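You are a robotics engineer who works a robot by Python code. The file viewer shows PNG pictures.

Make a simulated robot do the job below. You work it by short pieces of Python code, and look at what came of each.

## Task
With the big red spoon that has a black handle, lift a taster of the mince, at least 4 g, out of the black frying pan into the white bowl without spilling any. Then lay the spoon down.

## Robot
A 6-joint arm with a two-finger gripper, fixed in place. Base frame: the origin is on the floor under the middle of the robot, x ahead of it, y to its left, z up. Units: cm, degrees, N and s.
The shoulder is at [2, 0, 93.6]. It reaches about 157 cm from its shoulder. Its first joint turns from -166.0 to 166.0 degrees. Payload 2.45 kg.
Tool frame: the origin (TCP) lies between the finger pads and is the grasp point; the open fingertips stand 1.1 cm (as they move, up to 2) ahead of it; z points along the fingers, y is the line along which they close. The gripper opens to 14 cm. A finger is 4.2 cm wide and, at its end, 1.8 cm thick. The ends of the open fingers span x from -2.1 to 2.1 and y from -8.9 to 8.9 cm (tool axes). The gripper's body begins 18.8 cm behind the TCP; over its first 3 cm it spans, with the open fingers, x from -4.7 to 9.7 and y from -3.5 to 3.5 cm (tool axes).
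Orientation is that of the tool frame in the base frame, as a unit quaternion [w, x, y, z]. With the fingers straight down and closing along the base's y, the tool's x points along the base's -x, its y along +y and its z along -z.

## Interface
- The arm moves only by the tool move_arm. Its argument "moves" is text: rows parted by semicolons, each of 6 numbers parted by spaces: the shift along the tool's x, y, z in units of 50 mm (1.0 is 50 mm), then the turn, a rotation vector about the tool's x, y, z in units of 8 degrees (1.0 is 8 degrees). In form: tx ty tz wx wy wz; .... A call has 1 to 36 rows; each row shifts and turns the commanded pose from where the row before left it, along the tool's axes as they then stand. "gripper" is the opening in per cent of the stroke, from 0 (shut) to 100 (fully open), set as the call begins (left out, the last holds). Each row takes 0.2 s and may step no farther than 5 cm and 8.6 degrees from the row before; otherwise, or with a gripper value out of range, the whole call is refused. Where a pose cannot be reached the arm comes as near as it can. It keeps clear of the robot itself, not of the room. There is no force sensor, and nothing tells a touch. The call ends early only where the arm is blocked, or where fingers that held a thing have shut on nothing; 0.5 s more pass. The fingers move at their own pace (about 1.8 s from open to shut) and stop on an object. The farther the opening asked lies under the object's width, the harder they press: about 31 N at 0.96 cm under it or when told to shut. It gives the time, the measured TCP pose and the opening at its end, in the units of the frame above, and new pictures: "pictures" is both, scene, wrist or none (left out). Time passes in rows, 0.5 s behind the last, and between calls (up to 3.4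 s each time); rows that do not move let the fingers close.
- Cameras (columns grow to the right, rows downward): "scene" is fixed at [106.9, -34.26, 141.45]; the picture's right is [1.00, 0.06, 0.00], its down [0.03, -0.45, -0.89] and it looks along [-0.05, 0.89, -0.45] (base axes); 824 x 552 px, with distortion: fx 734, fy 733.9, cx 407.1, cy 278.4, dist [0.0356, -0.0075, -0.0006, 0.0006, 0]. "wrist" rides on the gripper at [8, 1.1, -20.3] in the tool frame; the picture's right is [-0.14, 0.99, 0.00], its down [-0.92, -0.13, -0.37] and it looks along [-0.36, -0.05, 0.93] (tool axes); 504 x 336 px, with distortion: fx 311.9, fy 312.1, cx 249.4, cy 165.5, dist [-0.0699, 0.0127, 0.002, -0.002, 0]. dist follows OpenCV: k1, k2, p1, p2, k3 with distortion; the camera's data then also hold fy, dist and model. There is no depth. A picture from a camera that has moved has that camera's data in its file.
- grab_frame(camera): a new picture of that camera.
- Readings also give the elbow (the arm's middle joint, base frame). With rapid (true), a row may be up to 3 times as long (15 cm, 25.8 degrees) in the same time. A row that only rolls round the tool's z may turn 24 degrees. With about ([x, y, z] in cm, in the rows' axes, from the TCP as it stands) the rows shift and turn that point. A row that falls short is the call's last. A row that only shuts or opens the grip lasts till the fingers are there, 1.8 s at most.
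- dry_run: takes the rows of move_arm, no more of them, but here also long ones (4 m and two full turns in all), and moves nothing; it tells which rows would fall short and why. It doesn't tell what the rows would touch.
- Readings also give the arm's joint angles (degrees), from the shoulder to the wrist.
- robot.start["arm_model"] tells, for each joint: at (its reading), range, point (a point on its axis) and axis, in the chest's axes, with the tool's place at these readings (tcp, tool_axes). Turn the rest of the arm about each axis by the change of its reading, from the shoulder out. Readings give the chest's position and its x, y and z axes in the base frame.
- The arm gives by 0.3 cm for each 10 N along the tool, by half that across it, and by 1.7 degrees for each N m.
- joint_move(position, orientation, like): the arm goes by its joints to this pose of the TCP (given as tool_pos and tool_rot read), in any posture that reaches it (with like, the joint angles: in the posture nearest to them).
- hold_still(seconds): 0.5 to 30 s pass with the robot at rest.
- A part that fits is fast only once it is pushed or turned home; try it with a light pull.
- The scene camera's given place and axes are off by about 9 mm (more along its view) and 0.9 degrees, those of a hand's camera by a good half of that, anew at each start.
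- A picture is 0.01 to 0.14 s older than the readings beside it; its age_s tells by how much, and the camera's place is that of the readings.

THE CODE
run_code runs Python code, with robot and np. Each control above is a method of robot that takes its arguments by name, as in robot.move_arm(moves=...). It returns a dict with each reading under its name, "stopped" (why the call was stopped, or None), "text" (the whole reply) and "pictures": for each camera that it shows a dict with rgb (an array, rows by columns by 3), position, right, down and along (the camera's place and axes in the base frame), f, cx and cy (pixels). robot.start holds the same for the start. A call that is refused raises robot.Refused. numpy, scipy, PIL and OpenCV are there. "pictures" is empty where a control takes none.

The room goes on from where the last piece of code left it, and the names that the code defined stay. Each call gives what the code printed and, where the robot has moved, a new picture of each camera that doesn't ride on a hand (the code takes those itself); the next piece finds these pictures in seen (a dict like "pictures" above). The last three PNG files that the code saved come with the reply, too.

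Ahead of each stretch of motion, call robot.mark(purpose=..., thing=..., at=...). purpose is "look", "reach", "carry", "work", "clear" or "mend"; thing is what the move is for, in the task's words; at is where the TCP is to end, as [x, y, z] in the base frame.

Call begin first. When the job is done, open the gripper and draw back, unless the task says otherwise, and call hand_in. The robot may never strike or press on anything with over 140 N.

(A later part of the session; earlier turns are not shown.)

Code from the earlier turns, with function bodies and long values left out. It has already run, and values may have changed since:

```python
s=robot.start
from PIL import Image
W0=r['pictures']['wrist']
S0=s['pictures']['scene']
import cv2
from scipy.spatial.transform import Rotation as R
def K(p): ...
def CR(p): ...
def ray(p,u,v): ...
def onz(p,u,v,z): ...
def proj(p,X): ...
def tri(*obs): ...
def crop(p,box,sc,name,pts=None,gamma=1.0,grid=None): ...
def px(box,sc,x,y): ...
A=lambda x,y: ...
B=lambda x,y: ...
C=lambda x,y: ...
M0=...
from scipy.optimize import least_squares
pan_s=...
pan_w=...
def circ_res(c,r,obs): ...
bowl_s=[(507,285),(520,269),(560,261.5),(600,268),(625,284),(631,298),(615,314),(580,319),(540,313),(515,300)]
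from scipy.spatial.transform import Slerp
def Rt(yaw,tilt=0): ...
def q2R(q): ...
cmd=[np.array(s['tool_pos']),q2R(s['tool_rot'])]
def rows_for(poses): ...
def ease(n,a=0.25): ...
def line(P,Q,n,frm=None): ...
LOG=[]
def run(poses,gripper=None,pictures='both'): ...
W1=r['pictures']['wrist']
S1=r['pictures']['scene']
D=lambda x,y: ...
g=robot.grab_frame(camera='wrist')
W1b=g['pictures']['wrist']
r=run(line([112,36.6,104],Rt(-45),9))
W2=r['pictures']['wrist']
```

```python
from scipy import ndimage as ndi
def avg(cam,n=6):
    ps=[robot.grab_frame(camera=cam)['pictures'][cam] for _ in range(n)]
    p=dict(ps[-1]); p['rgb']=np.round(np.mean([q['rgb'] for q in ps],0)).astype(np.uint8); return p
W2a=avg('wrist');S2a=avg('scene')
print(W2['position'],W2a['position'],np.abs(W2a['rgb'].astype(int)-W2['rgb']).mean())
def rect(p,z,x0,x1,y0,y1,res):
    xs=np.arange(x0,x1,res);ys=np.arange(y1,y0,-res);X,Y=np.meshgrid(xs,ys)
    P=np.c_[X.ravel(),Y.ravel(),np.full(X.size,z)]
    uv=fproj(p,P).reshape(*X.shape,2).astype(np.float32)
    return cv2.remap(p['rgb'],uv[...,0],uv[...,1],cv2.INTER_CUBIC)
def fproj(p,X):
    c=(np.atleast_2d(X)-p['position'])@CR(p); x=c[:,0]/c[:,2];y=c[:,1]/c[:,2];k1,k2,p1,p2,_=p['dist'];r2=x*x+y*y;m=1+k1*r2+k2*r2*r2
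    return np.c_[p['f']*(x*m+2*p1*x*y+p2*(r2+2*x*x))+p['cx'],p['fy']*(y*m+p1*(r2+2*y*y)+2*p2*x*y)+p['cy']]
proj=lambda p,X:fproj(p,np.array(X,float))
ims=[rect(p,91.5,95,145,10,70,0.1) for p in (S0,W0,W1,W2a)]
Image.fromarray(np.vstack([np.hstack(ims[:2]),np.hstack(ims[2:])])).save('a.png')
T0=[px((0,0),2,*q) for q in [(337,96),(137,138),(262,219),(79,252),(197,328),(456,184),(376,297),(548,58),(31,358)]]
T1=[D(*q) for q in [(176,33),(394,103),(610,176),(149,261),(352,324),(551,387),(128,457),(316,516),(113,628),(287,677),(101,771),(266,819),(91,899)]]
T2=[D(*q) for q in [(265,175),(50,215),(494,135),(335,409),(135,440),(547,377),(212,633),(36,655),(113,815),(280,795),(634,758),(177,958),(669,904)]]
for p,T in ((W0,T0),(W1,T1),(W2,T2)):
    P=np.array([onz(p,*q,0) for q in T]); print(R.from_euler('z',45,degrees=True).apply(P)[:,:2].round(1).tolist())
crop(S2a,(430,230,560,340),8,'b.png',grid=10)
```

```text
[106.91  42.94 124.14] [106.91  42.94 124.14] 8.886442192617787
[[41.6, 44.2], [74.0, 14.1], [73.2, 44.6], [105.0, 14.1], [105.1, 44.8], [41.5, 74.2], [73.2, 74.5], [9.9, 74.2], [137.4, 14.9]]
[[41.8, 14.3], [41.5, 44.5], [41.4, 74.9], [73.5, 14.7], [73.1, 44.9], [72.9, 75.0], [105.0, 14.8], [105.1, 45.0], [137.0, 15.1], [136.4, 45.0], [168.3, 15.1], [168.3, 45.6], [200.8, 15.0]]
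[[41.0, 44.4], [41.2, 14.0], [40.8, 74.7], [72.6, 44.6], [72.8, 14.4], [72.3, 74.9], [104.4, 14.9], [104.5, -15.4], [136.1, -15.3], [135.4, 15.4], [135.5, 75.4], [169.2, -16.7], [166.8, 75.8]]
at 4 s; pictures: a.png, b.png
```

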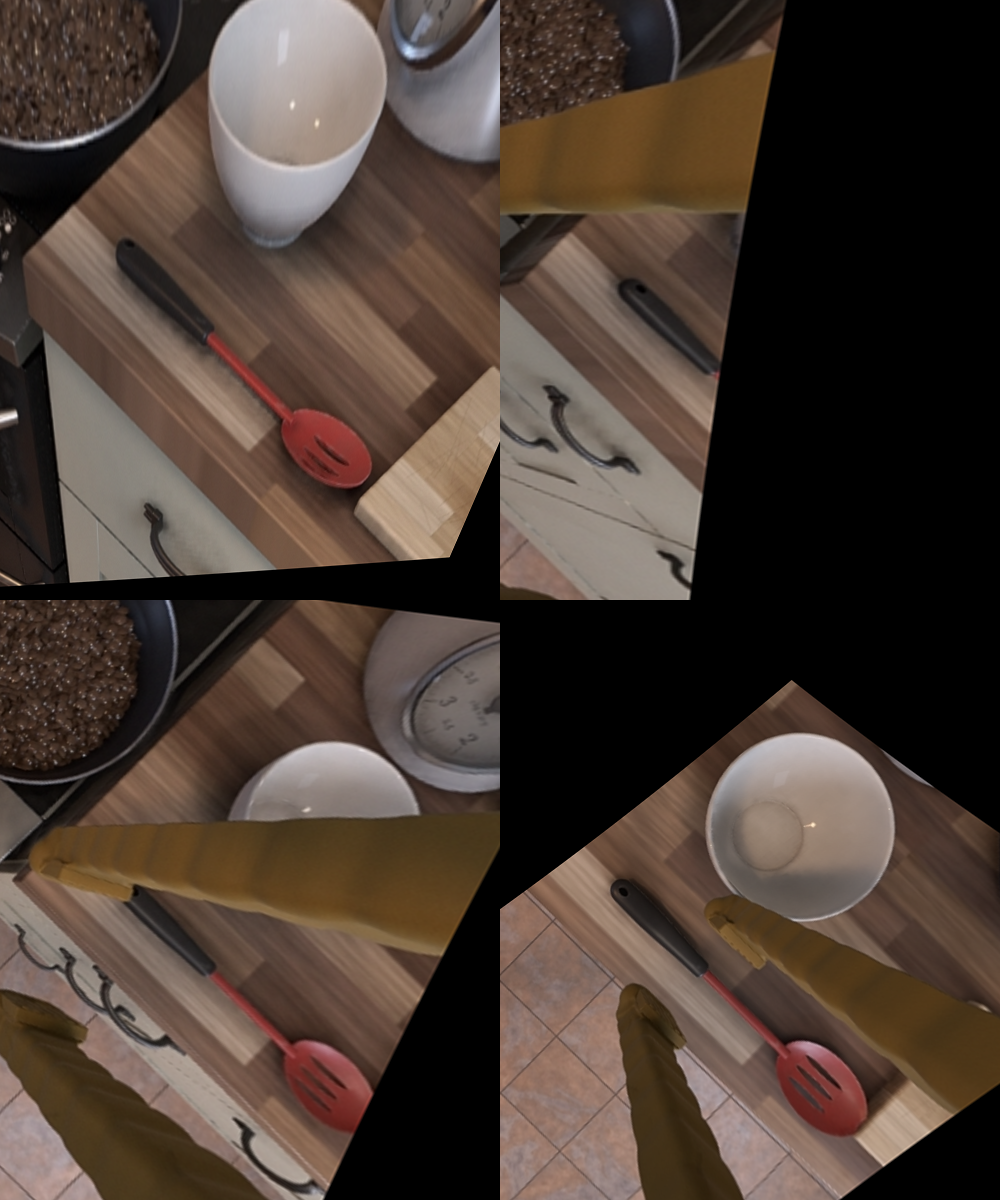

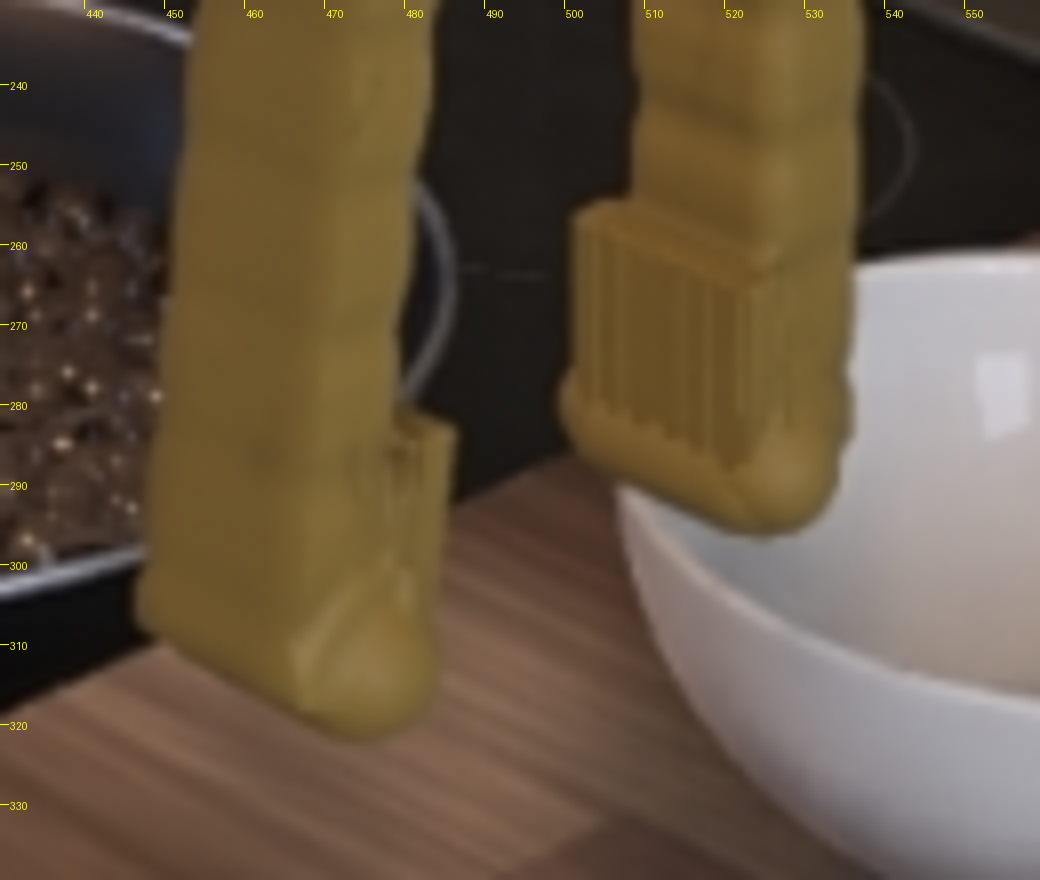

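```python
TP=[(np.array(x['tool_pos']),q2R(x['tool_rot'])) for x in (s,LOG[0],LOG[1])]
Ws=[W0,W1,W2a]
# camera in tool frame; use it to get finer tool poses
for w,(p,q) in zip(Ws,TP): print(q.inv().apply(w['position']-p), np.round(q.inv().as_matrix()@CR(w),4).tolist())
Rtc=R.concatenate([q.inv()*R.from_matrix(CR(w)) for w,(p,q) in zip(Ws,TP)]).mean()
TP=[(p,R.from_matrix(CR(w))*Rtc.inv()) for w,(p,q) in zip(Ws,TP)]
def gray(a): return a.astype(np.float32).mean(2)
def match(pref,X,p,h=1.6,sr=2.0,res=0.05):
    a=gray(rect(pref,X[2],X[0]-h,X[0]+h,X[1]-h,X[1]+h,res)); b=gray(rect(p,X[2],X[0]-h-sr,X[0]+h+sr,X[1]-h-sr,X[1]+h+sr,res))
    m=cv2.matchTemplate(b,a,cv2.TM_CCOEFF_NORMED); _,sc,_,(i,j)=cv2.minMaxLoc(m)
    d=np.array([i*res-sr,-(j*res-sr),0]); return proj(p,X+d)[0],sc,d
cand={'p1':(2,D(697,724),['S',1]),'p2':(2,D(868,194),['S']),'p3':(2,D(1000,176),[]),'p4':(2,D(710,803),['S',1]),'p5':(2,D(1135,708),['S']),'p6':(2,D(1235,697),['S']),'p7':(1,D(874,813),['S']),'p8':(2,D(1405,42),['S',1])}
CP={}
for k,(i,q,o) in cand.items():
    X=onz(Ws[i],*q,91.5); CP[k]=[(i,np.array(q))]
    for j in o:
        uv,sc,d=match(Ws[i],X,S0 if j=='S' else Ws[j]); print(k,j,round(sc,2),d)
        if sc>0.85: CP[k].append((j,uv))
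```

```text
[  8.06   1.12 -20.35] [[-0.1386, -0.9204, -0.3654], [0.9903, -0.1293, -0.0496], [-0.0015, -0.3688, 0.9295]]
[  8.08   1.07 -20.33] [[-0.1379, -0.9206, -0.3652], [0.9904, -0.1288, -0.0493], [-0.0017, -0.3685, 0.9297]]
[  8.13   1.13 -20.37] [[-0.1361, -0.9215, -0.3637], [0.9906, -0.125, -0.054], [0.0043, -0.3677, 0.93]]
p1 S 0.99 [0.7  1.35 0.  ]
p1 1 0.99 [ 0.25 -0.05  0.  ]
p2 S 0.69 [0.85 2.   0.  ]
p4 S 0.97 [0.65 1.2  0.  ]
p4 1 0.96 [ 0.25 -0.1   0.  ]
p5 S 0.72 [1.1  1.65 0.  ]
p6 S 0.99 [1.35 1.85 0.  ]
p7 S 0.99 [0.6  1.85 0.  ]
p8 S 0.33 [-1.2 -2.   0. ]
p8 1 0.44 [ 2.  -1.4  0. ]
at 4 s; pictures: none, as the robot has not moved
```

```python
ctc=np.array([8.06,1.11,-20.34])
def tool_from_cam(w):
    q=R.from_matrix(CR(w))*Rtc.inv(); return (w['position']-q.apply(ctc),q)
Rtc=q2R(s['tool_rot']).inv()*R.from_matrix(CR(W0))
TP=[tool_from_cam(w) for w in Ws]
for (p,q),y in zip(TP,(0,-18,-45)): print(p,np.degrees((Rt(y).inv()*q).as_rotvec()))
CP['p2'].append(('S',np.array(A(322,121))));CP['p3']+= [('S',np.array(A(440,58)))]
CP['p2'].append((0,np.array(B(411,798))))
CP['p9']=[('S',np.array(C(850,745))),(0,np.array(B(487,586)))]
CP={k:v for k,v in CP.items() if len(v)>1}
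FP={k:[('S',np.array(a)),(0,np.array(b))] for k,(a,b) in M0.items() if k in('hole','corner bot','stovecorner','rivet1','rivet2','dot')}
FP['hole'].append((2,np.array(D(717,193))));FP['stovecorner'].append((1,np.array(D(812,304))));FP['corner bot'].append((1,np.array(D(822,360))))
FP['dot3']=[('S',np.array(C(596,781))),(1,np.array(D(991,219)))]
FP['root']=[('S',np.array(A(938,603))),(1,np.array(D(750,902))),(2,np.array(D(798,762)))]
FP['dial']=[('S',np.array(px((0,0),2,1321,496))),(1,np.array(D(1390,940)))]
E0=lambda q:px((20,120),8,*q);E1=lambda q:px((260,120),8,*q);E2=lambda q:px((430,230),8,*q)
FG=[('S',0,-1,[E0(q) for q in [(130,880),(145,925),(200,965),(300,971),(440,975),(500,955),(535,915),(541,880),(525,835)]]),
('S',0,1,[E0(q) for q in [(735,440),(780,477),(850,486),(960,487),(1020,470),(1055,425),(1056,390)]]),
('S',1,-1,[E1(q) for q in [(176,710),(195,750),(240,778),(320,790),(420,801),(470,785),(500,735),(497,690)]]),
('S',1,1,[E1(q) for q in [(482,530),(520,565),(600,579),(690,591),(740,575),(765,530)]]),
('S',2,-1,[E2(q) for q in [(136,605),(150,638),(220,680),(310,728),(360,741),(410,724),(437,675)]]),
('S',2,1,[E2(q) for q in [(559,410),(575,448),(620,478),(720,526),(765,537),(810,521),(837,475)]]),
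(2,2,-1,[D(*q) for q in [(540,425),(570,415),(595,424),(610,448)]]),(2,2,1,[D(*q) for q in [(857,400),(868,378),(895,369),(925,376)]]),
(0,0,-1,[px((0,0),2,*q) for q in [(245,305),(265,298),(285,306),(297,325)]]),(0,0,1,[px((0,0),2,*q) for q in [(686,262),(695,243),(715,236),(738,242)]])]
GW=[14.03,5.93,5.93]
bowl_w2=[D(*q) for q in [(962,360),(985,255),(1050,168),(1140,108),(1250,83),(1360,108),(1435,185),(1464,290),(1445,400),(1380,500),(1280,570),(1180,592),(1090,576)]]
bowl_w1=[D(*q) for q in [(1130,686),(1200,696),(1258,738),(1275,790),(1255,850),(1200,900)]]
pan_w1=[D(*q) for q in [(1088,5),(1045,95),(1022,200),(1030,300),(1075,395),(1160,460),(1270,482),(1380,462),(1470,410)]]
def adj(p,d,frame=None):
    q=dict(p); Rm=CR(p); Rn=Rm@R.from_rotvec(np.radians(d[3:6])).as_matrix()
    q['position']=p['position']+Rm@d[:3]; q['right'],q['down'],q['along']=Rn.T; return q
def segdist(o,d,a,b):
    M=np.eye(3)-np.outer(d,d); a2=M@(a-o); e=M@(b-a); t=np.clip(-a2@e/(e@e),0,1); return np.linalg.norm(a2+t*e)
def cres(c,r,p,pts):
    P=np.array([onz(p,*q,c[2]) for q in pts]); v=P-c; Q=c+r*v/np.linalg.norm(v,axis=1)[:,None]
    t=np.cross([0,0,1],v); a=proj(p,Q); b=proj(p,Q+1e-3*t)-a; b/=np.linalg.norm(b,axis=1)[:,None]; d=np.array(pts)-a
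    return b[:,0]*d[:,1]-b[:,1]*d[:,0]
TI=[]
for i,T in enumerate((T0,T1,T2)):
    P=R.from_euler('z',45,degrees=True).apply(np.array([onz(Ws[i],*q,0) for q in T]))
    TI.append(np.round((P[:,:2]-[41.5,44.5])/[31.7,30.1]))
cam0=lambda j:S0 if j=='S' else Ws[j]
x0=np.r_[np.zeros(30),91.3,41.5,44.5,31.7,30.1,45,1.1,1.8,98.5,66,92.5,13,121.5,48,98,7.6,
  np.concatenate([onz(cam0(v[0][0]),*v[0][1],91.5)[:2] for v in CP.values()]),np.concatenate([tri(*[(cam0(j),*u) for j,u in v])[0] for v in FP.values()])]
def BA(x,verbose=False):
    cams={'S':adj(S0,x[:6])}; tp=[]
    for i in range(3):
        w=adj(Ws[i],x[12+6*i:18+6*i]); tp.append(tool_from_cam(w)); cams[i]=adj(w,x[6:12])
    o={}
    o['prior']=np.r_[x[:6]/[.6,.6,1,.6,.6,.6],x[6:12]/[.35,.35,.5,.35,.35,.35],x[12:30]/np.tile([.06]*3+[.08]*3,3),(x[36]-1.1)/.06]
    zc=x[30]
    o['tile']=np.concatenate([(proj(cams[i],R.from_euler('z',-x[35],degrees=True).apply(np.c_[TI[i]*x[33:35]+x[31:33],np.zeros(len(T))]))-np.array(T)).ravel() for i,T in enumerate((T0,T1,T2))])/.5
    f=[]
    for c,i,sg,pts in FG:
        zt=x[36] if i==0 else x[37]; p,q=tp[i]
        a,b=[p+q.apply([xx,sg*(GW[i]/2+.9),zt-.9]) for xx in(-1.2,1.2)]
        f+=[(segdist(*ray(cams[c],*u),a,b)-.9)/.08 for u in pts]
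    o['fing']=np.array(f)
    o['pan']=np.concatenate([cres(x[38:41],x[41],cams[c],pts) for c,pts in(('S',pan_s),(0,pan_w),(1,pan_w1))])/.8
    o['bowl']=np.concatenate([cres(x[42:45],x[45],cams[c],pts) for c,pts in(('S',bowl_s),(1,bowl_w1),(2,bowl_w2))])/1.
    k=46
    for n,v in CP.items():
        X=np.r_[x[k:k+2],zc];k+=2;o[n]=np.concatenate([proj(cams[j],X)[0]-u for j,u in v])/.5
    for n,v in FP.items():
        X=x[k:k+3];k+=3;o[n]=np.concatenate([proj(cams[j],X)[0]-u for j,u in v])/.6
        if verbose: print(n,X)
    if verbose:
        for n,v in o.items(): print(n,np.sqrt((v**2).mean()).round(2),v if n in('fing','prior') else '')
        return cams,tp
    return np.concatenate(list(o.values()))
f=least_squares(BA,x0,loss='soft_l1',diff_step=None,x_scale=1.0)
xb=f.x; sd=np.sqrt(np.diag(np.linalg.inv(f.jac.T@f.jac)))
cams,tp=BA(xb,True)
print('scene',xb[:6],sd[:6]);print('wrist',xb[6:12],sd[6:12]);print(xb[30:46]);print(sd[30:46])
```

```text
[ 71.83  33.74 114.58] [-0.    0.   -0.11]
[ 93.09  39.8  113.86] [ 0.14  0.22 -0.09]
[111.84  36.56 103.77] [-0.15  0.18 -0.22]
hole [107.61  41.05  93.6 ]
corner bot [97.31 42.06 88.22]
stovecorner [95.14 42.78 85.45]
rivet1 [87.59 70.59 91.4 ]
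rivet2 [88.63 72.44 91.34]
dot [85.43 60.83 87.11]
dot3 [94.81 52.47 87.22]
root [123.18  25.35  93.19]
dial [134.67  56.48  99.96]
prior 0.78 [ 0.1  -1.26  0.87 -1.63 -0.28 -0.03  0.43  0.64 -0.03 -0.26  0.69  0.91
  0.22  1.55  0.75 -0.27  0.37  1.57 -0.78 -0.07  0.44  0.94 -0.74 -0.24
 -0.43 -0.73 -1.59 -0.59  0.23 -0.14  0.12]
tile 0.92 
fing 1.46 [ 1.49  0.84  0.22 -0.03  0.01 -0.14  0.95  1.72  2.59  0.57  0.02  0.51
  0.24 -0.53  1.3   2.68  2.65  2.26  1.79  1.45  0.53 -0.06  0.1   1.17
 -0.87 -0.54 -0.33 -0.56  0.21  1.43  5.78  4.69  1.78  1.71  0.42 -0.4
 -0.44  0.65 -0.64 -1.   -0.93 -1.08  0.06  1.93  1.23 -0.46 -0.87 -0.31
 -0.74 -0.25 -0.19  1.91  1.22  0.14 -0.41  0.79  0.48  0.11 -0.35  1.49]
pan 0.71 
bowl 0.61 
p1 0.37 
p2 0.66 
p3 0.44 
p4 0.32 
p6 0.21 
p7 0.16 
p9 0.3 
hole 0.41 
corner bot 0.66 
stovecorner 0.29 
rivet1 0.07 
rivet2 0.2 
dot 0.25 
dot3 0.14 
root 0.55 
dial 0.21 
scene [ 0.06 -0.76  0.87 -0.98 -0.17 -0.02] [0.24 0.17 0.23 0.12 0.16 0.11]
wrist [ 0.15  0.22 -0.02 -0.09  0.24  0.32] [0.06 0.06 0.12 0.11 0.11 0.14]
[ 92.06  41.48  45.26  31.6   30.15  44.82   1.11   1.89  99.1   65.13
  92.59  13.43 121.41  46.33  98.89   7.35]
[0.15 0.31 0.29 0.07 0.08 0.16 0.06 0.11 0.11 0.14 0.17 0.05 0.1  0.11
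 0.16 0.04]
at 4 s; pictures: none, as the robot has not moved
```

```python
SC=cams['S']
def cs(p): return adj(p,xb[:6])
def cw(p): return adj(p,xb[6:12])
crop(W2a,(225,230,315,325),10,'a.png',grid=10)
crop(S2a,(585,420,710,500),10,'b.png',grid=10)
crop(W1,(205,280,285,336),10,'c.png',grid=10)
```

```text
at 4 s; pictures: a.png, b.png, c.png
```

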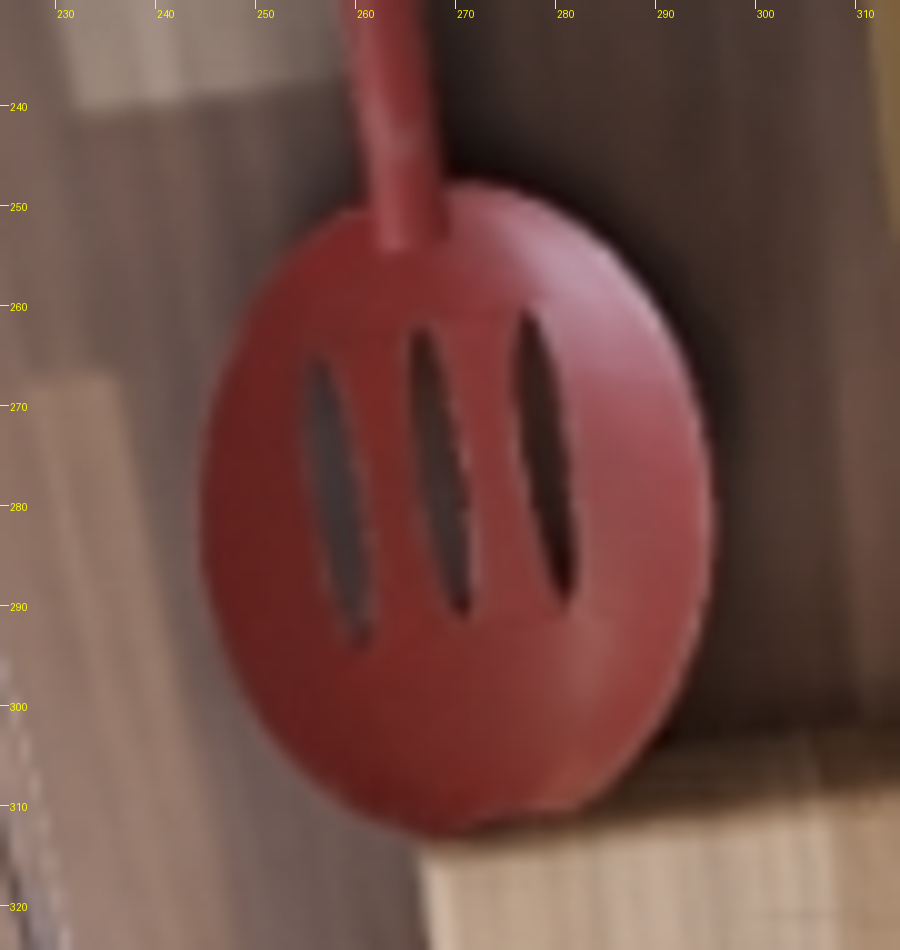

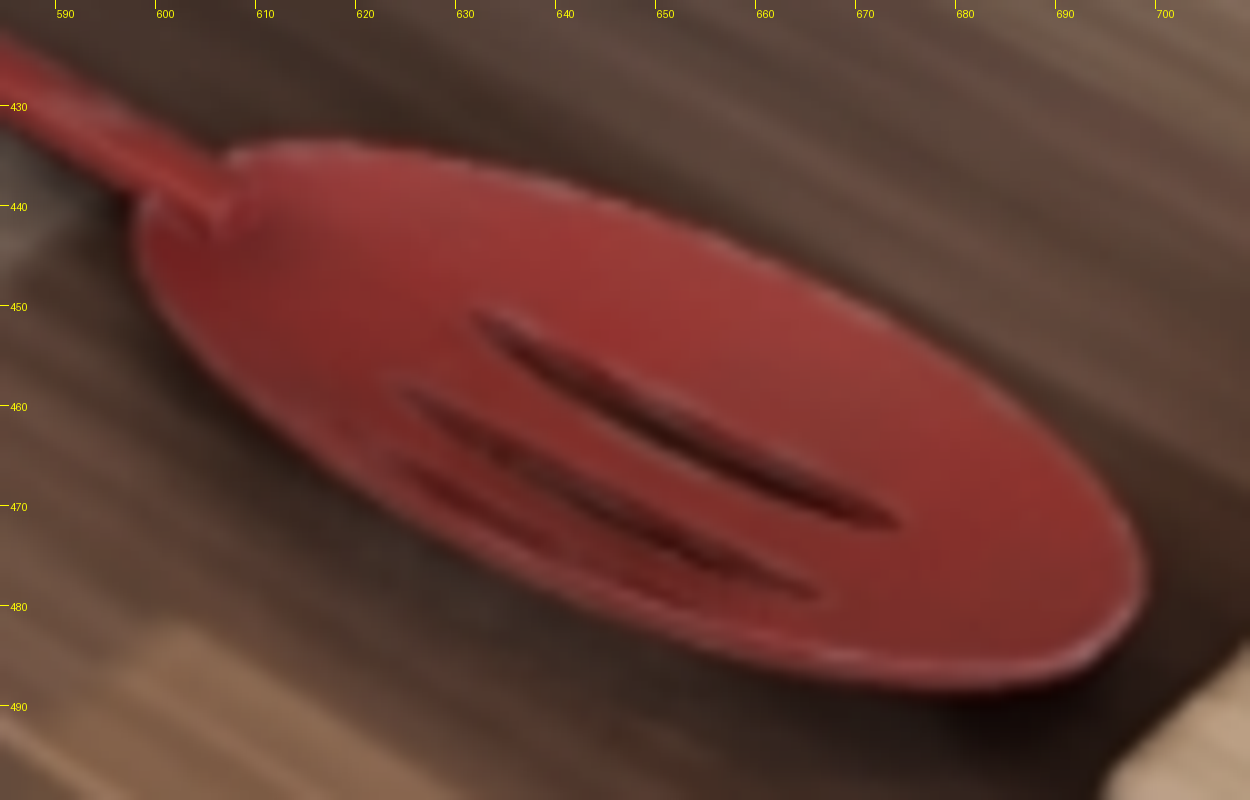

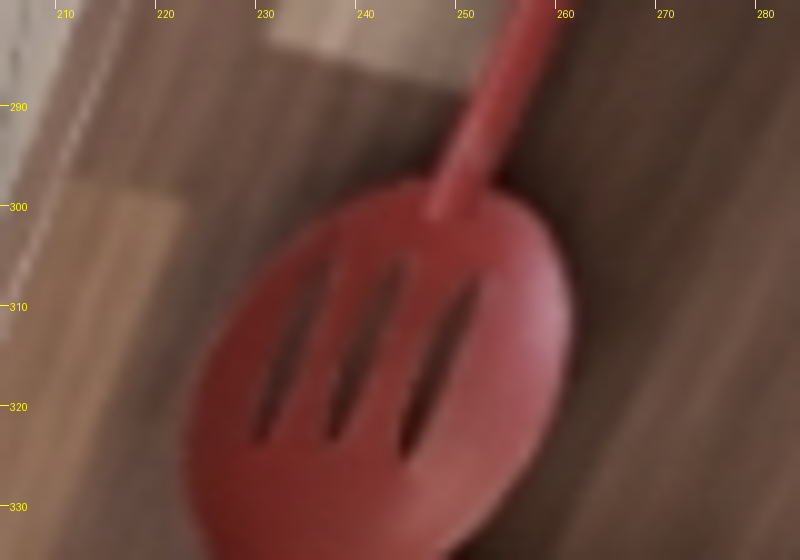

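```python
Fa=lambda q:px((225,230),10,*q);Fb=lambda q:px((585,420),10,*q);Fc=lambda q:px((205,280),10,*q)
sp_w2=[Fa(q) for q in [(350,208),(280,255),(222,360),(200,500),(212,630),(260,745),(340,815),(420,838),(590,795),(650,735),(700,630),(714,520),(698,390),(650,285),(570,212),(480,182)]]
sp_s=[Fb(q) for q in [(240,148),(330,140),(480,160),(650,205),(830,282),(1000,385),(1110,490),(1146,575),(1120,640),(1050,681),(950,689),(800,672),(620,622),(450,545),(290,447),(180,345),(134,250)]]
sp_w1=[Fc(q) for q in [(410,182),(330,210),(250,285),(198,380),(183,460),(200,545),(450,552),(520,470),(562,380),(570,300),(548,225),(505,190)]]
def sprim(x,n=1440):
    th=np.linspace(0,2*np.pi,n+1); L=np.c_[x[6]*np.cos(th),x[7]*np.sin(th)*(1+x[8]*np.cos(th)),x[9]*np.cos(2*th)]
    return x[:3]+R.from_euler('ZYX',x[3:6],degrees=True).apply(L)
def curveres(P,pts):
    out=[]
    for q in pts:
        i=np.argmin(((P[:-1]-q)**2).sum(1)); t=P[i+1]-P[i]; t/=np.linalg.norm(t); d=q-P[i]; out.append(t[0]*d[1]-t[1]*d[0])
    return np.array(out)
f=least_squares(lambda x:np.r_[np.concatenate([curveres(proj(cams[c],sprim(x)),pts) for c,pts in(('S',sp_s),(2,sp_w2),(1,sp_w1))]),x[9]*3],[126.5,22.5,93.6,-45,0,0,4.8,3.2,0,0])
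xs=f.x;print(xs,f.fun.std())
for n,a,b in [('mid0',(418,322),(395,385)),('mid1',(465,620),(828,598)),('l0',(524,305),(470,312)),('l1',(568,608),(905,525))]: print(n,tri((cams[2],*Fa(a)),(SC,*Fb(b))))
# handle edges
def edges(c,pairs): return [( (np.array(a)+np.array(b))/2) for a,b in pairs]
def plane(c,a,b):
    o,d1=ray(c,*a);_,d2=ray(c,*b);n=np.cross(d1,d2);return o,n/np.linalg.norm(n)
o,n=plane(SC,A(135,150),A(502,350))
for a,b in [((682,195),(752,185)),((695,300),(770,290)),((716,400),(779,392)),((739,500),(784,495)),((712,152),(714,152))]:
    oo,d=ray(cams[2],*(np.array(D(*a))+D(*b))/2); X=oo+d*((o-oo)@n)/(d@n); print(X,'w',np.linalg.norm(onz(cams[2],*D(*a),X[2])-onz(cams[2],*D(*b),X[2])))
o,n=plane(SC,A(520,358),A(900,578))
for a,b in [((751,520),(777,518)),((783,735),(807,733))]:
    oo,d=ray(cams[2],*(np.array(D(*a))+D(*b))/2); X=oo+d*((o-oo)@n)/(d@n); print(X,'w',np.linalg.norm(onz(cams[2],*D(*a),X[2])-onz(cams[2],*D(*b),X[2])))
# mince edge & hob
min_s=[C(*q) for q in [(410,490),(440,445),(490,405),(560,378),(640,360),(720,358),(830,345),(940,352),(1030,385),(1100,422),(1160,480)]]
min_w0=[B(*q) for q in [(880,645),(960,645),(1040,615),(1110,572),(1190,515),(1235,440),(1262,300),(1235,185),(1170,128)]]
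min_w1=[D(*q) for q in [(1075,335),(1130,392),(1200,415),(1290,417),(1370,392),(1435,335),(1485,260),(1505,100),(1468,30)]]
f=least_squares(lambda x:np.concatenate([cres(x[:3],x[3],cams[c],p) for c,p in(('S',min_s),(0,min_w0),(1,min_w1))]),[99,65,89,11]);print('mince',f.x,f.fun.std())
ring_s=[(463,234.5),(480,228.5),(500,227.5),(543,246),(535,258),(495,263.3)]
ring_w=[B(*q) for q in [(1128,715),(1145,750),(1190,780),(1250,788)]]
f=least_squares(lambda x:np.concatenate([cres(x[:3],x[3],cams[c],p) for c,p in(('S',ring_s),(0,ring_w))]),[115,82,87,8]);print('ring',f.x,f.fun)
bf=[D(*q) for q in [(1043,330),(1075,255),(1150,222),(1215,248),(1235,310),(1200,385),(1130,417),(1065,392)]]
f=least_squares(lambda x:cres(np.r_[xb[42:44],x[0]],x[1],cams[2],bf),[93,3]);print('bowl floor',f.x,f.fun)
```

```text
[126.28  22.4   93.52 -46.79  -5.11  -4.91   5.02   3.29   0.01  -0.01] 0.32136895143277033
mid0 (array([124.61,  23.84,  92.28]), [0.03, 0.03])
mid1 (array([127.9 ,  20.65,  92.71]), [0.03, 0.03])
l0 (array([125.52,  24.87,  92.34]), [0.05, 0.05])
l1 (array([128.84,  21.64,  92.76]), [0.04, 0.04])
[107.56  41.05  92.6 ] w 2.2983803411669688
[109.99  38.64  92.73] w 2.539542579477053
[112.48  36.17  92.86] w 2.204226062522655
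[115.12  33.5   93.02] w 1.6283057319827061
[106.76  41.92  92.51] w 0.06432142330997008
[115.67  32.91  93.11] w 0.9434654881418479
[122.3  26.3  93.2] w 0.9609946196001927
mince [99.19 64.95 89.45 11.37] 1.4042117503417342
ring [115.72  82.36  87.7    7.37] [ 0.07  0.02 -0.17 -0.17  0.17 -0.02  0.05 -0.22 -0.06  0.44]
bowl floor [93.36  3.33] [-0.16  0.02 -0.17  0.39 -0.07 -0.27  0.03  0.17]
at 4 s; pictures: none, as the robot has not moved
```

```python
am=s['arm_model'];chest=np.array(s['chest position'])
def FK(j):
    Rr=R.identity();t=np.zeros(3);pts=[]
    for i in range(7):
        ax=np.array(am['axis'][i]);p=np.array(am['point'][i]); pts.append(Rr.apply(p)+t+chest)
        if np.linalg.norm(ax)<.5: continue
        Ri=R.from_rotvec(ax/np.linalg.norm(ax)*np.radians(j[i]-am['at'][i])); t=t+Rr.apply(p-Ri.apply(p)); Rr=Rr*Ri
    return Rr.apply(am['tcp'])+t+chest,Rr*R.from_matrix(np.array(am['tool_axes']).T),pts
def IK(P,Q,j0=(-25,55,0,40,0,90,50)):
    def e(j):
        p,q,_=FK(j); return np.r_[p-P,np.degrees((q*Q.inv()).as_rotvec()),j[2]]
    f=least_squares(e,j0); return f.x,np.abs(f.fun).max()
print(FK(LOG[-1]['joint angles'])[0])
def Rs(yaw,pitch,roll=0): # spoon heading, nose-down pitch, roll to the right
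    return R.from_euler('ZYX',[yaw,pitch,roll],degrees=True)*Rt(0)
PAN=np.array([99.1,65.1]);BOWL=np.array([121.4,46.3])
tipT=np.array([-25.9,0,0.13]);cenT=np.array([-20.9,0,0.58])
for yaw in (-25,-15,-5,5):
    d=np.array([np.cos(np.radians(yaw)),np.sin(np.radians(yaw))])
    for rr,z,pi in ((-3,93,38),(-2,88.4,38),(8,88.4,35),(10,90,18),(9,98,3)):
        Q=Rs(yaw,pi);P=np.r_[PAN+rr*d,z]-Q.apply(tipT);j,e=IK(P,Q);print(yaw,rr,z,pi,P,j,round(e,2))
for yaw in (-40,-25,-10):
    for pi,ro in ((3,0),(22,0),(22,40),(22,85)):
        Q=Rs(yaw,pi,ro);P=np.r_[BOWL,100]-Q.apply(cenT);j,e=IK(P,Q);print(yaw,pi,ro,P,j,round(e,2))
```

```text
[112.1   36.48 104.11]
-25 -3 93 38 [ 77.96  74.96 109.05] [-35.42  54.77   0.    35.98  34.07 107.07  65.47] 0.0
-25 -2 88.4 38 [ 78.86  74.54 104.45] [-34.99  55.32   0.    39.62  33.3  103.83  62.69] 0.0
-25 8 88.4 35 [ 87.19  70.65 103.36] [-31.74  64.87   0.    19.19  31.52 113.44  65.02] 0.0
-25 10 90 18 [85.87 71.27 98.13] [-35.89  53.81   0.    43.9   15.67  91.23  60.  ] 0.0
-25 9 98 3 [83.82 72.22 99.49] [-40.67  47.53   0.    53.7    2.78  80.03  65.16] 0.0
-15 -3 93 38 [ 76.57  71.14 109.05] [-35.24  53.87  -0.    37.87  30.63 111.71  55.8 ] 0.0
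-15 -2 88.4 38 [ 77.53  70.88 104.45] [-34.86  54.73  -0.    40.85  29.77 108.57  53.39] 0.0
-15 8 88.4 35 [ 86.41  68.5  103.36] [-32.    69.47  -0.     8.94  30.1  123.16  58.92] 0.13
-15 10 90 18 [85.01 68.88 98.13] [-35.66  52.87  -0.    45.85  13.85  92.85  49.94] 0.0
-15 9 98 3 [82.82 69.46 99.49] [-39.98  45.    -0.    58.73   2.51  78.02  54.43] 0.0
-5 -3 93 38 [ 75.86  67.13 109.05] [-35.02  53.13  -0.    39.4   26.11 115.88  45.57] 0.0
-5 -2 88.4 38 [ 76.86  67.05 104.45] [-34.7   54.23   0.    41.88  25.25 112.78  43.54] 0.0
-5 8 88.4 35 [ 86.01  66.25 103.36] [-32.3   69.52   0.     8.94  26.07 127.4   48.61] 0.54
-5 10 90 18 [84.56 66.37 98.13] [-35.37  52.09   0.    47.46  11.58  94.28  39.83] 0.0
-5 9 98 3 [82.31 66.57 99.49] [-39.06  42.94  -0.    62.76   2.15  76.48  43.52] 0.0
5 -3 93 38 [ 75.86  63.07 109.05] [-34.76  52.55   0.    40.58  20.53 119.39  34.67] 0.0
5 -2 88.4 38 [ 76.86  63.15 104.45] [-34.51  53.85  -0.    42.68  19.77 116.29  33.08] 0.0
5 8 88.4 35 [ 86.01  63.95 103.36] [-32.65  69.55   0.     8.94  20.82 130.99  37.35] 0.87
5 10 90 18 [84.56 63.83 98.13] [-35.03  51.48  -0.    48.71   8.94  95.47  29.66] 0.0
5 9 98 3 [82.31 63.63 99.49] [-37.92  41.33   0.    65.86   1.69  75.34  32.46] 0.0
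-40 3 0 [105.43  59.7  101.67] [-29.27  67.63   0.     8.94   2.9  104.06  69.97] 0.67
-40 22 0 [106.72  58.62 108.37] [-23.99  66.22   0.     8.94  21.62 110.55  71.16] 4.78
-40 22 40 [106.44  58.36 108.24] [-20.51  42.4   -0.    64.31  45.31  52.79  46.84] 0.0
-40 22 85 [106.2   58.3  107.88] [-21.5   38.95   0.    94.94 136.86  47.48 -38.29] 0.0
-25 3 0 [102.51  55.11 101.67] [-28.1   55.68   0.    34.73   2.4   91.4   53.12] 0.0
-25 22 0 [104.03  54.4  108.37] [-23.53  66.01   0.     8.94  18.74 116.58  55.63] 3.86
-25 22 40 [103.83  54.08 108.24] [-17.31  43.75  -0.    61.68  46.88  66.34  33.86] 0.0
-25 22 85 [103.61  53.96 107.88] [-15.49  40.     0.    92.74 114.97  59.21 -26.  ] 0.0
-10 3 0 [100.88  49.92 101.67] [-26.31  50.18  -0.    46.09   1.78  86.16  36.15] 0.0
-10 22 0 [102.53  49.63 108.37] [-22.9   65.86  -0.     8.94  14.11 121.53  38.79] 3.13
-10 22 40 [102.42  49.27 108.24] [-14.54  47.06   0.    55.14  45.45  81.04  23.84] 0.0
-10 22 85 [102.23  49.09 107.88] [-10.4   43.28  -0.    85.78  98.23  72.73 -17.47] 0.0
at 4 s; pictures: none, as the robot has not moved
```

```python
def meas(r):
    p,q=np.array(r['tool_pos']),q2R(r['tool_rot'])
    if 'wrist' in r['pictures']:
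        p2,q2=tool_from_cam(r['pictures']['wrist']); print('cam-derived',p2,np.degrees((cmd[1].inv()*q2).as_rotvec()))
        return (p+p2)/2,R.concatenate([q,q2]).mean([.3,.7])
    return p,q
cmd[0],cmd[1]=meas(LOG[-1]); print(cmd[0],tp[2][0])
GR=np.array([111.0,37.65,94.15])
robot.mark(purpose='reach',thing='big red spoon with a black handle',at=GR.tolist())
r=run(line(GR,Rt(-45.2),7),gripper=36)
W3=r['pictures']['wrist'];S3=avg('scene');meas(r)
crop(W3,(0,0,504,336),3,'w.png',grid=20,gamma=0.8)
crop(S3,(420,310,550,420),8,'a.png',grid=10,gamma=0.8)
```

```text
cam-derived [111.84  36.56 103.77] [-0.15  0.18 -0.22]
[111.91  36.54 103.76] [111.79  36.59 103.85]
t 6.1 stopped None pos [110.99, 37.38, 94.59] err [-0.01 -0.27  0.44] rot err [ 0.27 -0.24  0.19] grip 5.0 j [-19.1, 55.1, 0.0, 43.1, -0.4, 82.0, 64.5]
cam-derived [110.81  37.37  94.52] [ 0.45 -0.24  0.1 ]
at 6 s; pictures: scene, w.png, a.png
```

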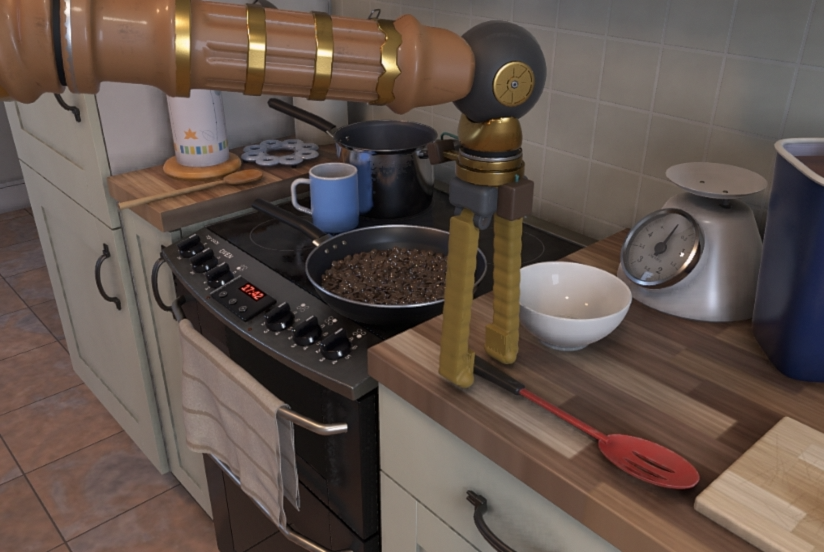

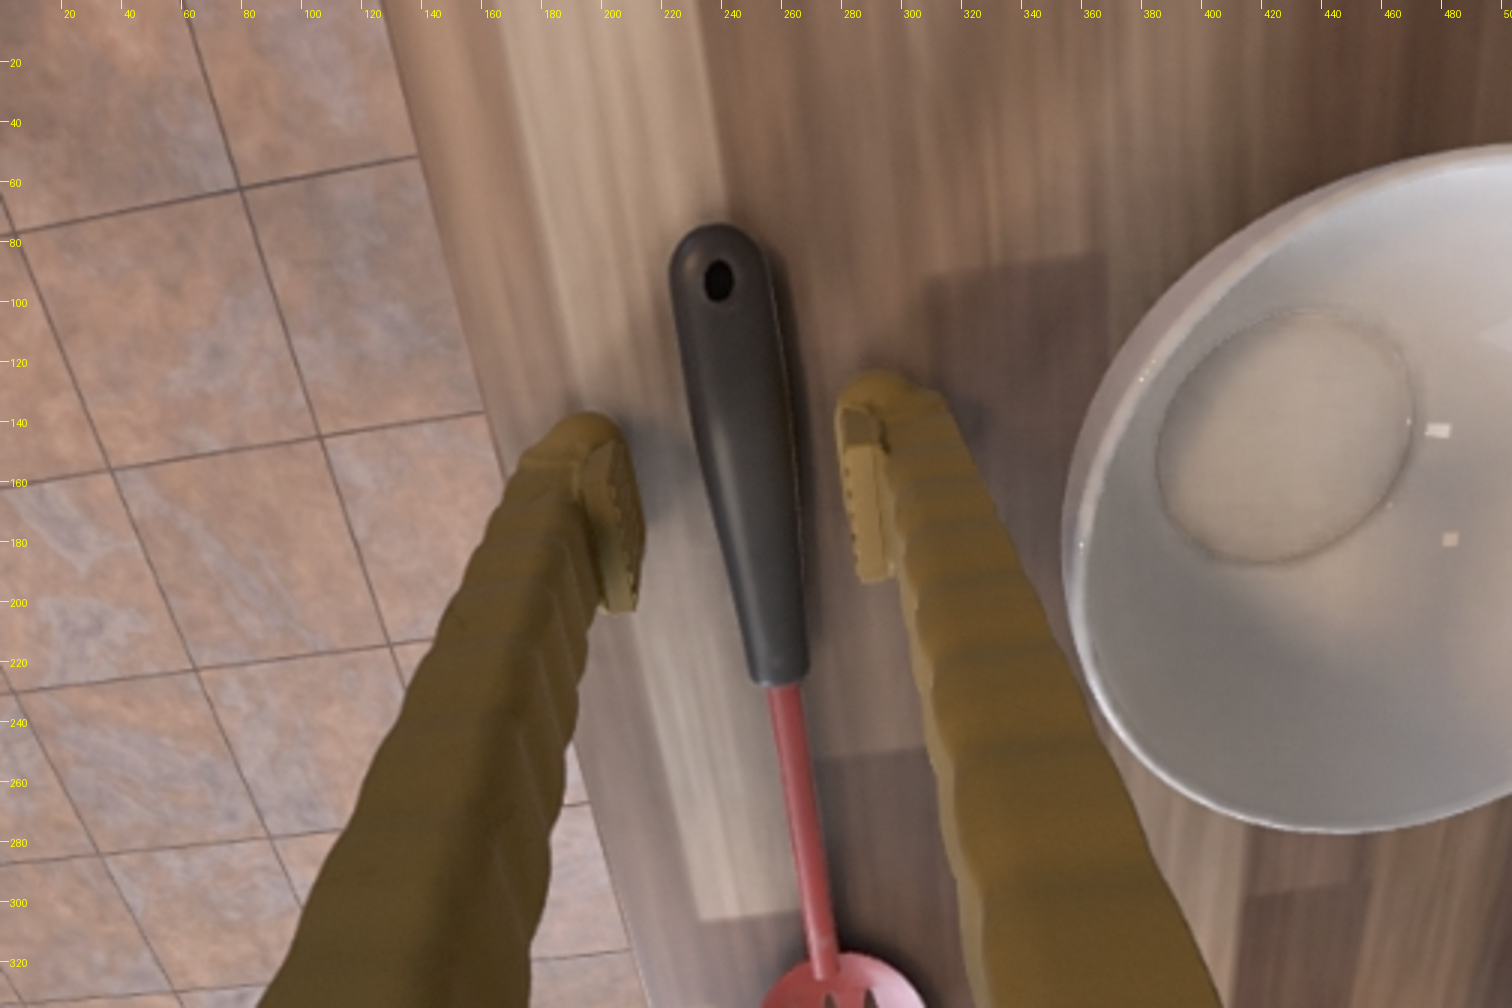

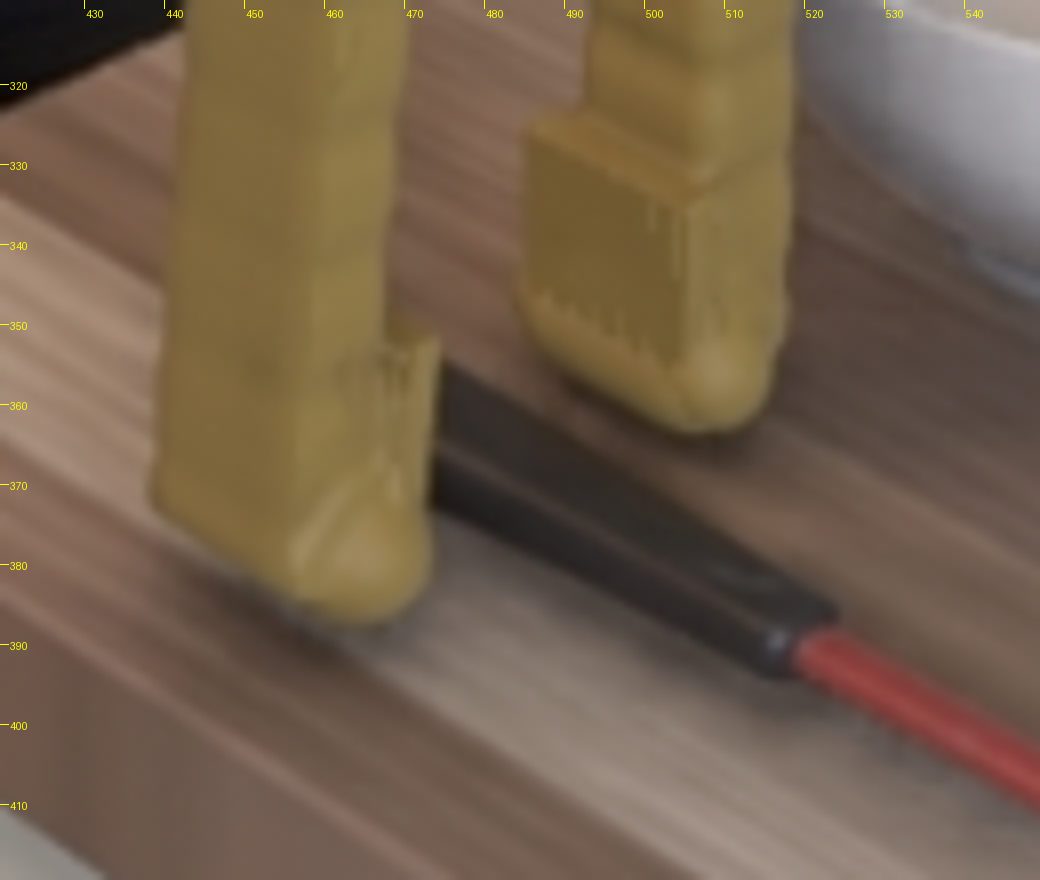

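```python
W3c=cw(W3)
k=46
for n,v in CP.items():
    X=np.r_[xb[k:k+2],xb[30]];k+=2
    if n in('p1','p2','p3'): print(n,X,(proj(W3c,X)[0]+.5)*3)
print(tri((W3c,*D(699,923)),(SC,*CP['p1'][1][1])),tri((W3c,*D(924,275)),(SC,*A(322,121))),tri((W3c,*D(1106,252)),(SC,*A(440,58))))
E3=lambda q:px((420,310),8,*q)
ob=[(-1,[E3(q) for q in [(150,490),(165,525),(230,567),(320,615),(365,625),(410,606),(431,555)]]),(1,[E3(q) for q in [(517,300),(535,345),(580,378),(660,422),(705,432),(750,418),(775,370)]])]
q3=Rt(-45.2)
def e(x): return np.array([segdist(*ray(SC,*u),*[x+q3.apply([xx,sg*3.4,1.02]) for xx in(-1.2,1.2)])-.93 for sg,pts in ob for u in pts]+[(x[1]-37.38)*5])
f=least_squares(e,[111,37.4,94.5]);print(f.x,f.fun)
p3,qq=tool_from_cam(W3)
for a,b in [((669,280),(768,268)),((693,440),(798,428)),((722,560),(805,550)),((749,672),(808,666)),((806,945),(836,942))]:
    X=onz(W3c,*(np.array(D(*a))+D(*b))/2,92.85); print(X,qq.inv().apply(X-p3))
print(robot.grab_frame(camera='wrist')['pictures']['wrist']['position'],W3['position'])
```

```text
p1 [119.32  23.67  92.06] [701.11 919.97]
p2 [111.63  43.96  92.06] [928.68 267.18]
p3 [114.73  47.09  92.06] [1109.1   241.37]
(array([119.31,  23.57,  92.12]), [0.01, 0.01]) (array([111.61,  43.75,  92.21]), [0.02, 0.02]) (array([114.72,  46.82,  92.26]), [0.05, 0.05])
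[110.67  37.38  94.67] [ 0.36  0.31  0.17  0.06  0.01  0.01  0.03 -0.14 -0.17 -0.1  -0.12 -0.1
  0.11  0.28 -0.02]
[107.61  40.9   92.85] [4.77 0.23 1.65]
[110.45  38.12  92.85] [0.8  0.28 1.67]
[112.79  35.73  92.85] [-2.55  0.27  1.68]
[115.21  33.2   92.85] [-6.04  0.21  1.7 ]
[122.56  25.81  92.85] [-16.47   0.24   1.74]
[105.98  44.05 114.82] [105.98  44.05 114.82]
at 6 s; pictures: none, as the robot has not moved
```

```python
r=run(line(cmd[0]+np.array([0.18,0.18,-0.4]),cmd[1],2));meas(r)
if r['tool_pos'][2]<94.32:
    r=run([(cmd[0].copy(),cmd[1])],gripper=0);meas(r)
W4=avg('wrist');S4=avg('scene')
crop(W4,(0,0,504,336),3,'w.png',grid=20,gamma=0.8)
crop(S4,(420,320,720,510),5,'a.png',grid=20,pts=proj(SC,sprim(xs,40)))
```

```text
t 7.0 stopped None pos [111.28, 37.92, 93.91] err [0.1  0.09 0.16] rot err [ 0.27 -0.24  0.19] grip 5.0 j [-19.2, 55.8, 0.0, 42.3, -0.4, 82.1, 64.6]
cam-derived [111.2   37.69  94.02] [ 0.36 -0.26  0.12]
t 8.1 stopped None pos [111.29, 37.69, 94.26] err [ 0.11 -0.14  0.51] rot err [ 0.32 -0.13  0.08] grip 2.4 j [-19.2, 55.7, 0.0, 42.3, -0.3, 82.1, 64.6]
cam-derived [111.16  37.9   94.04] [ 0.36 -0.18  0.11]
at 8 s; pictures: scene, w.png, a.png
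```

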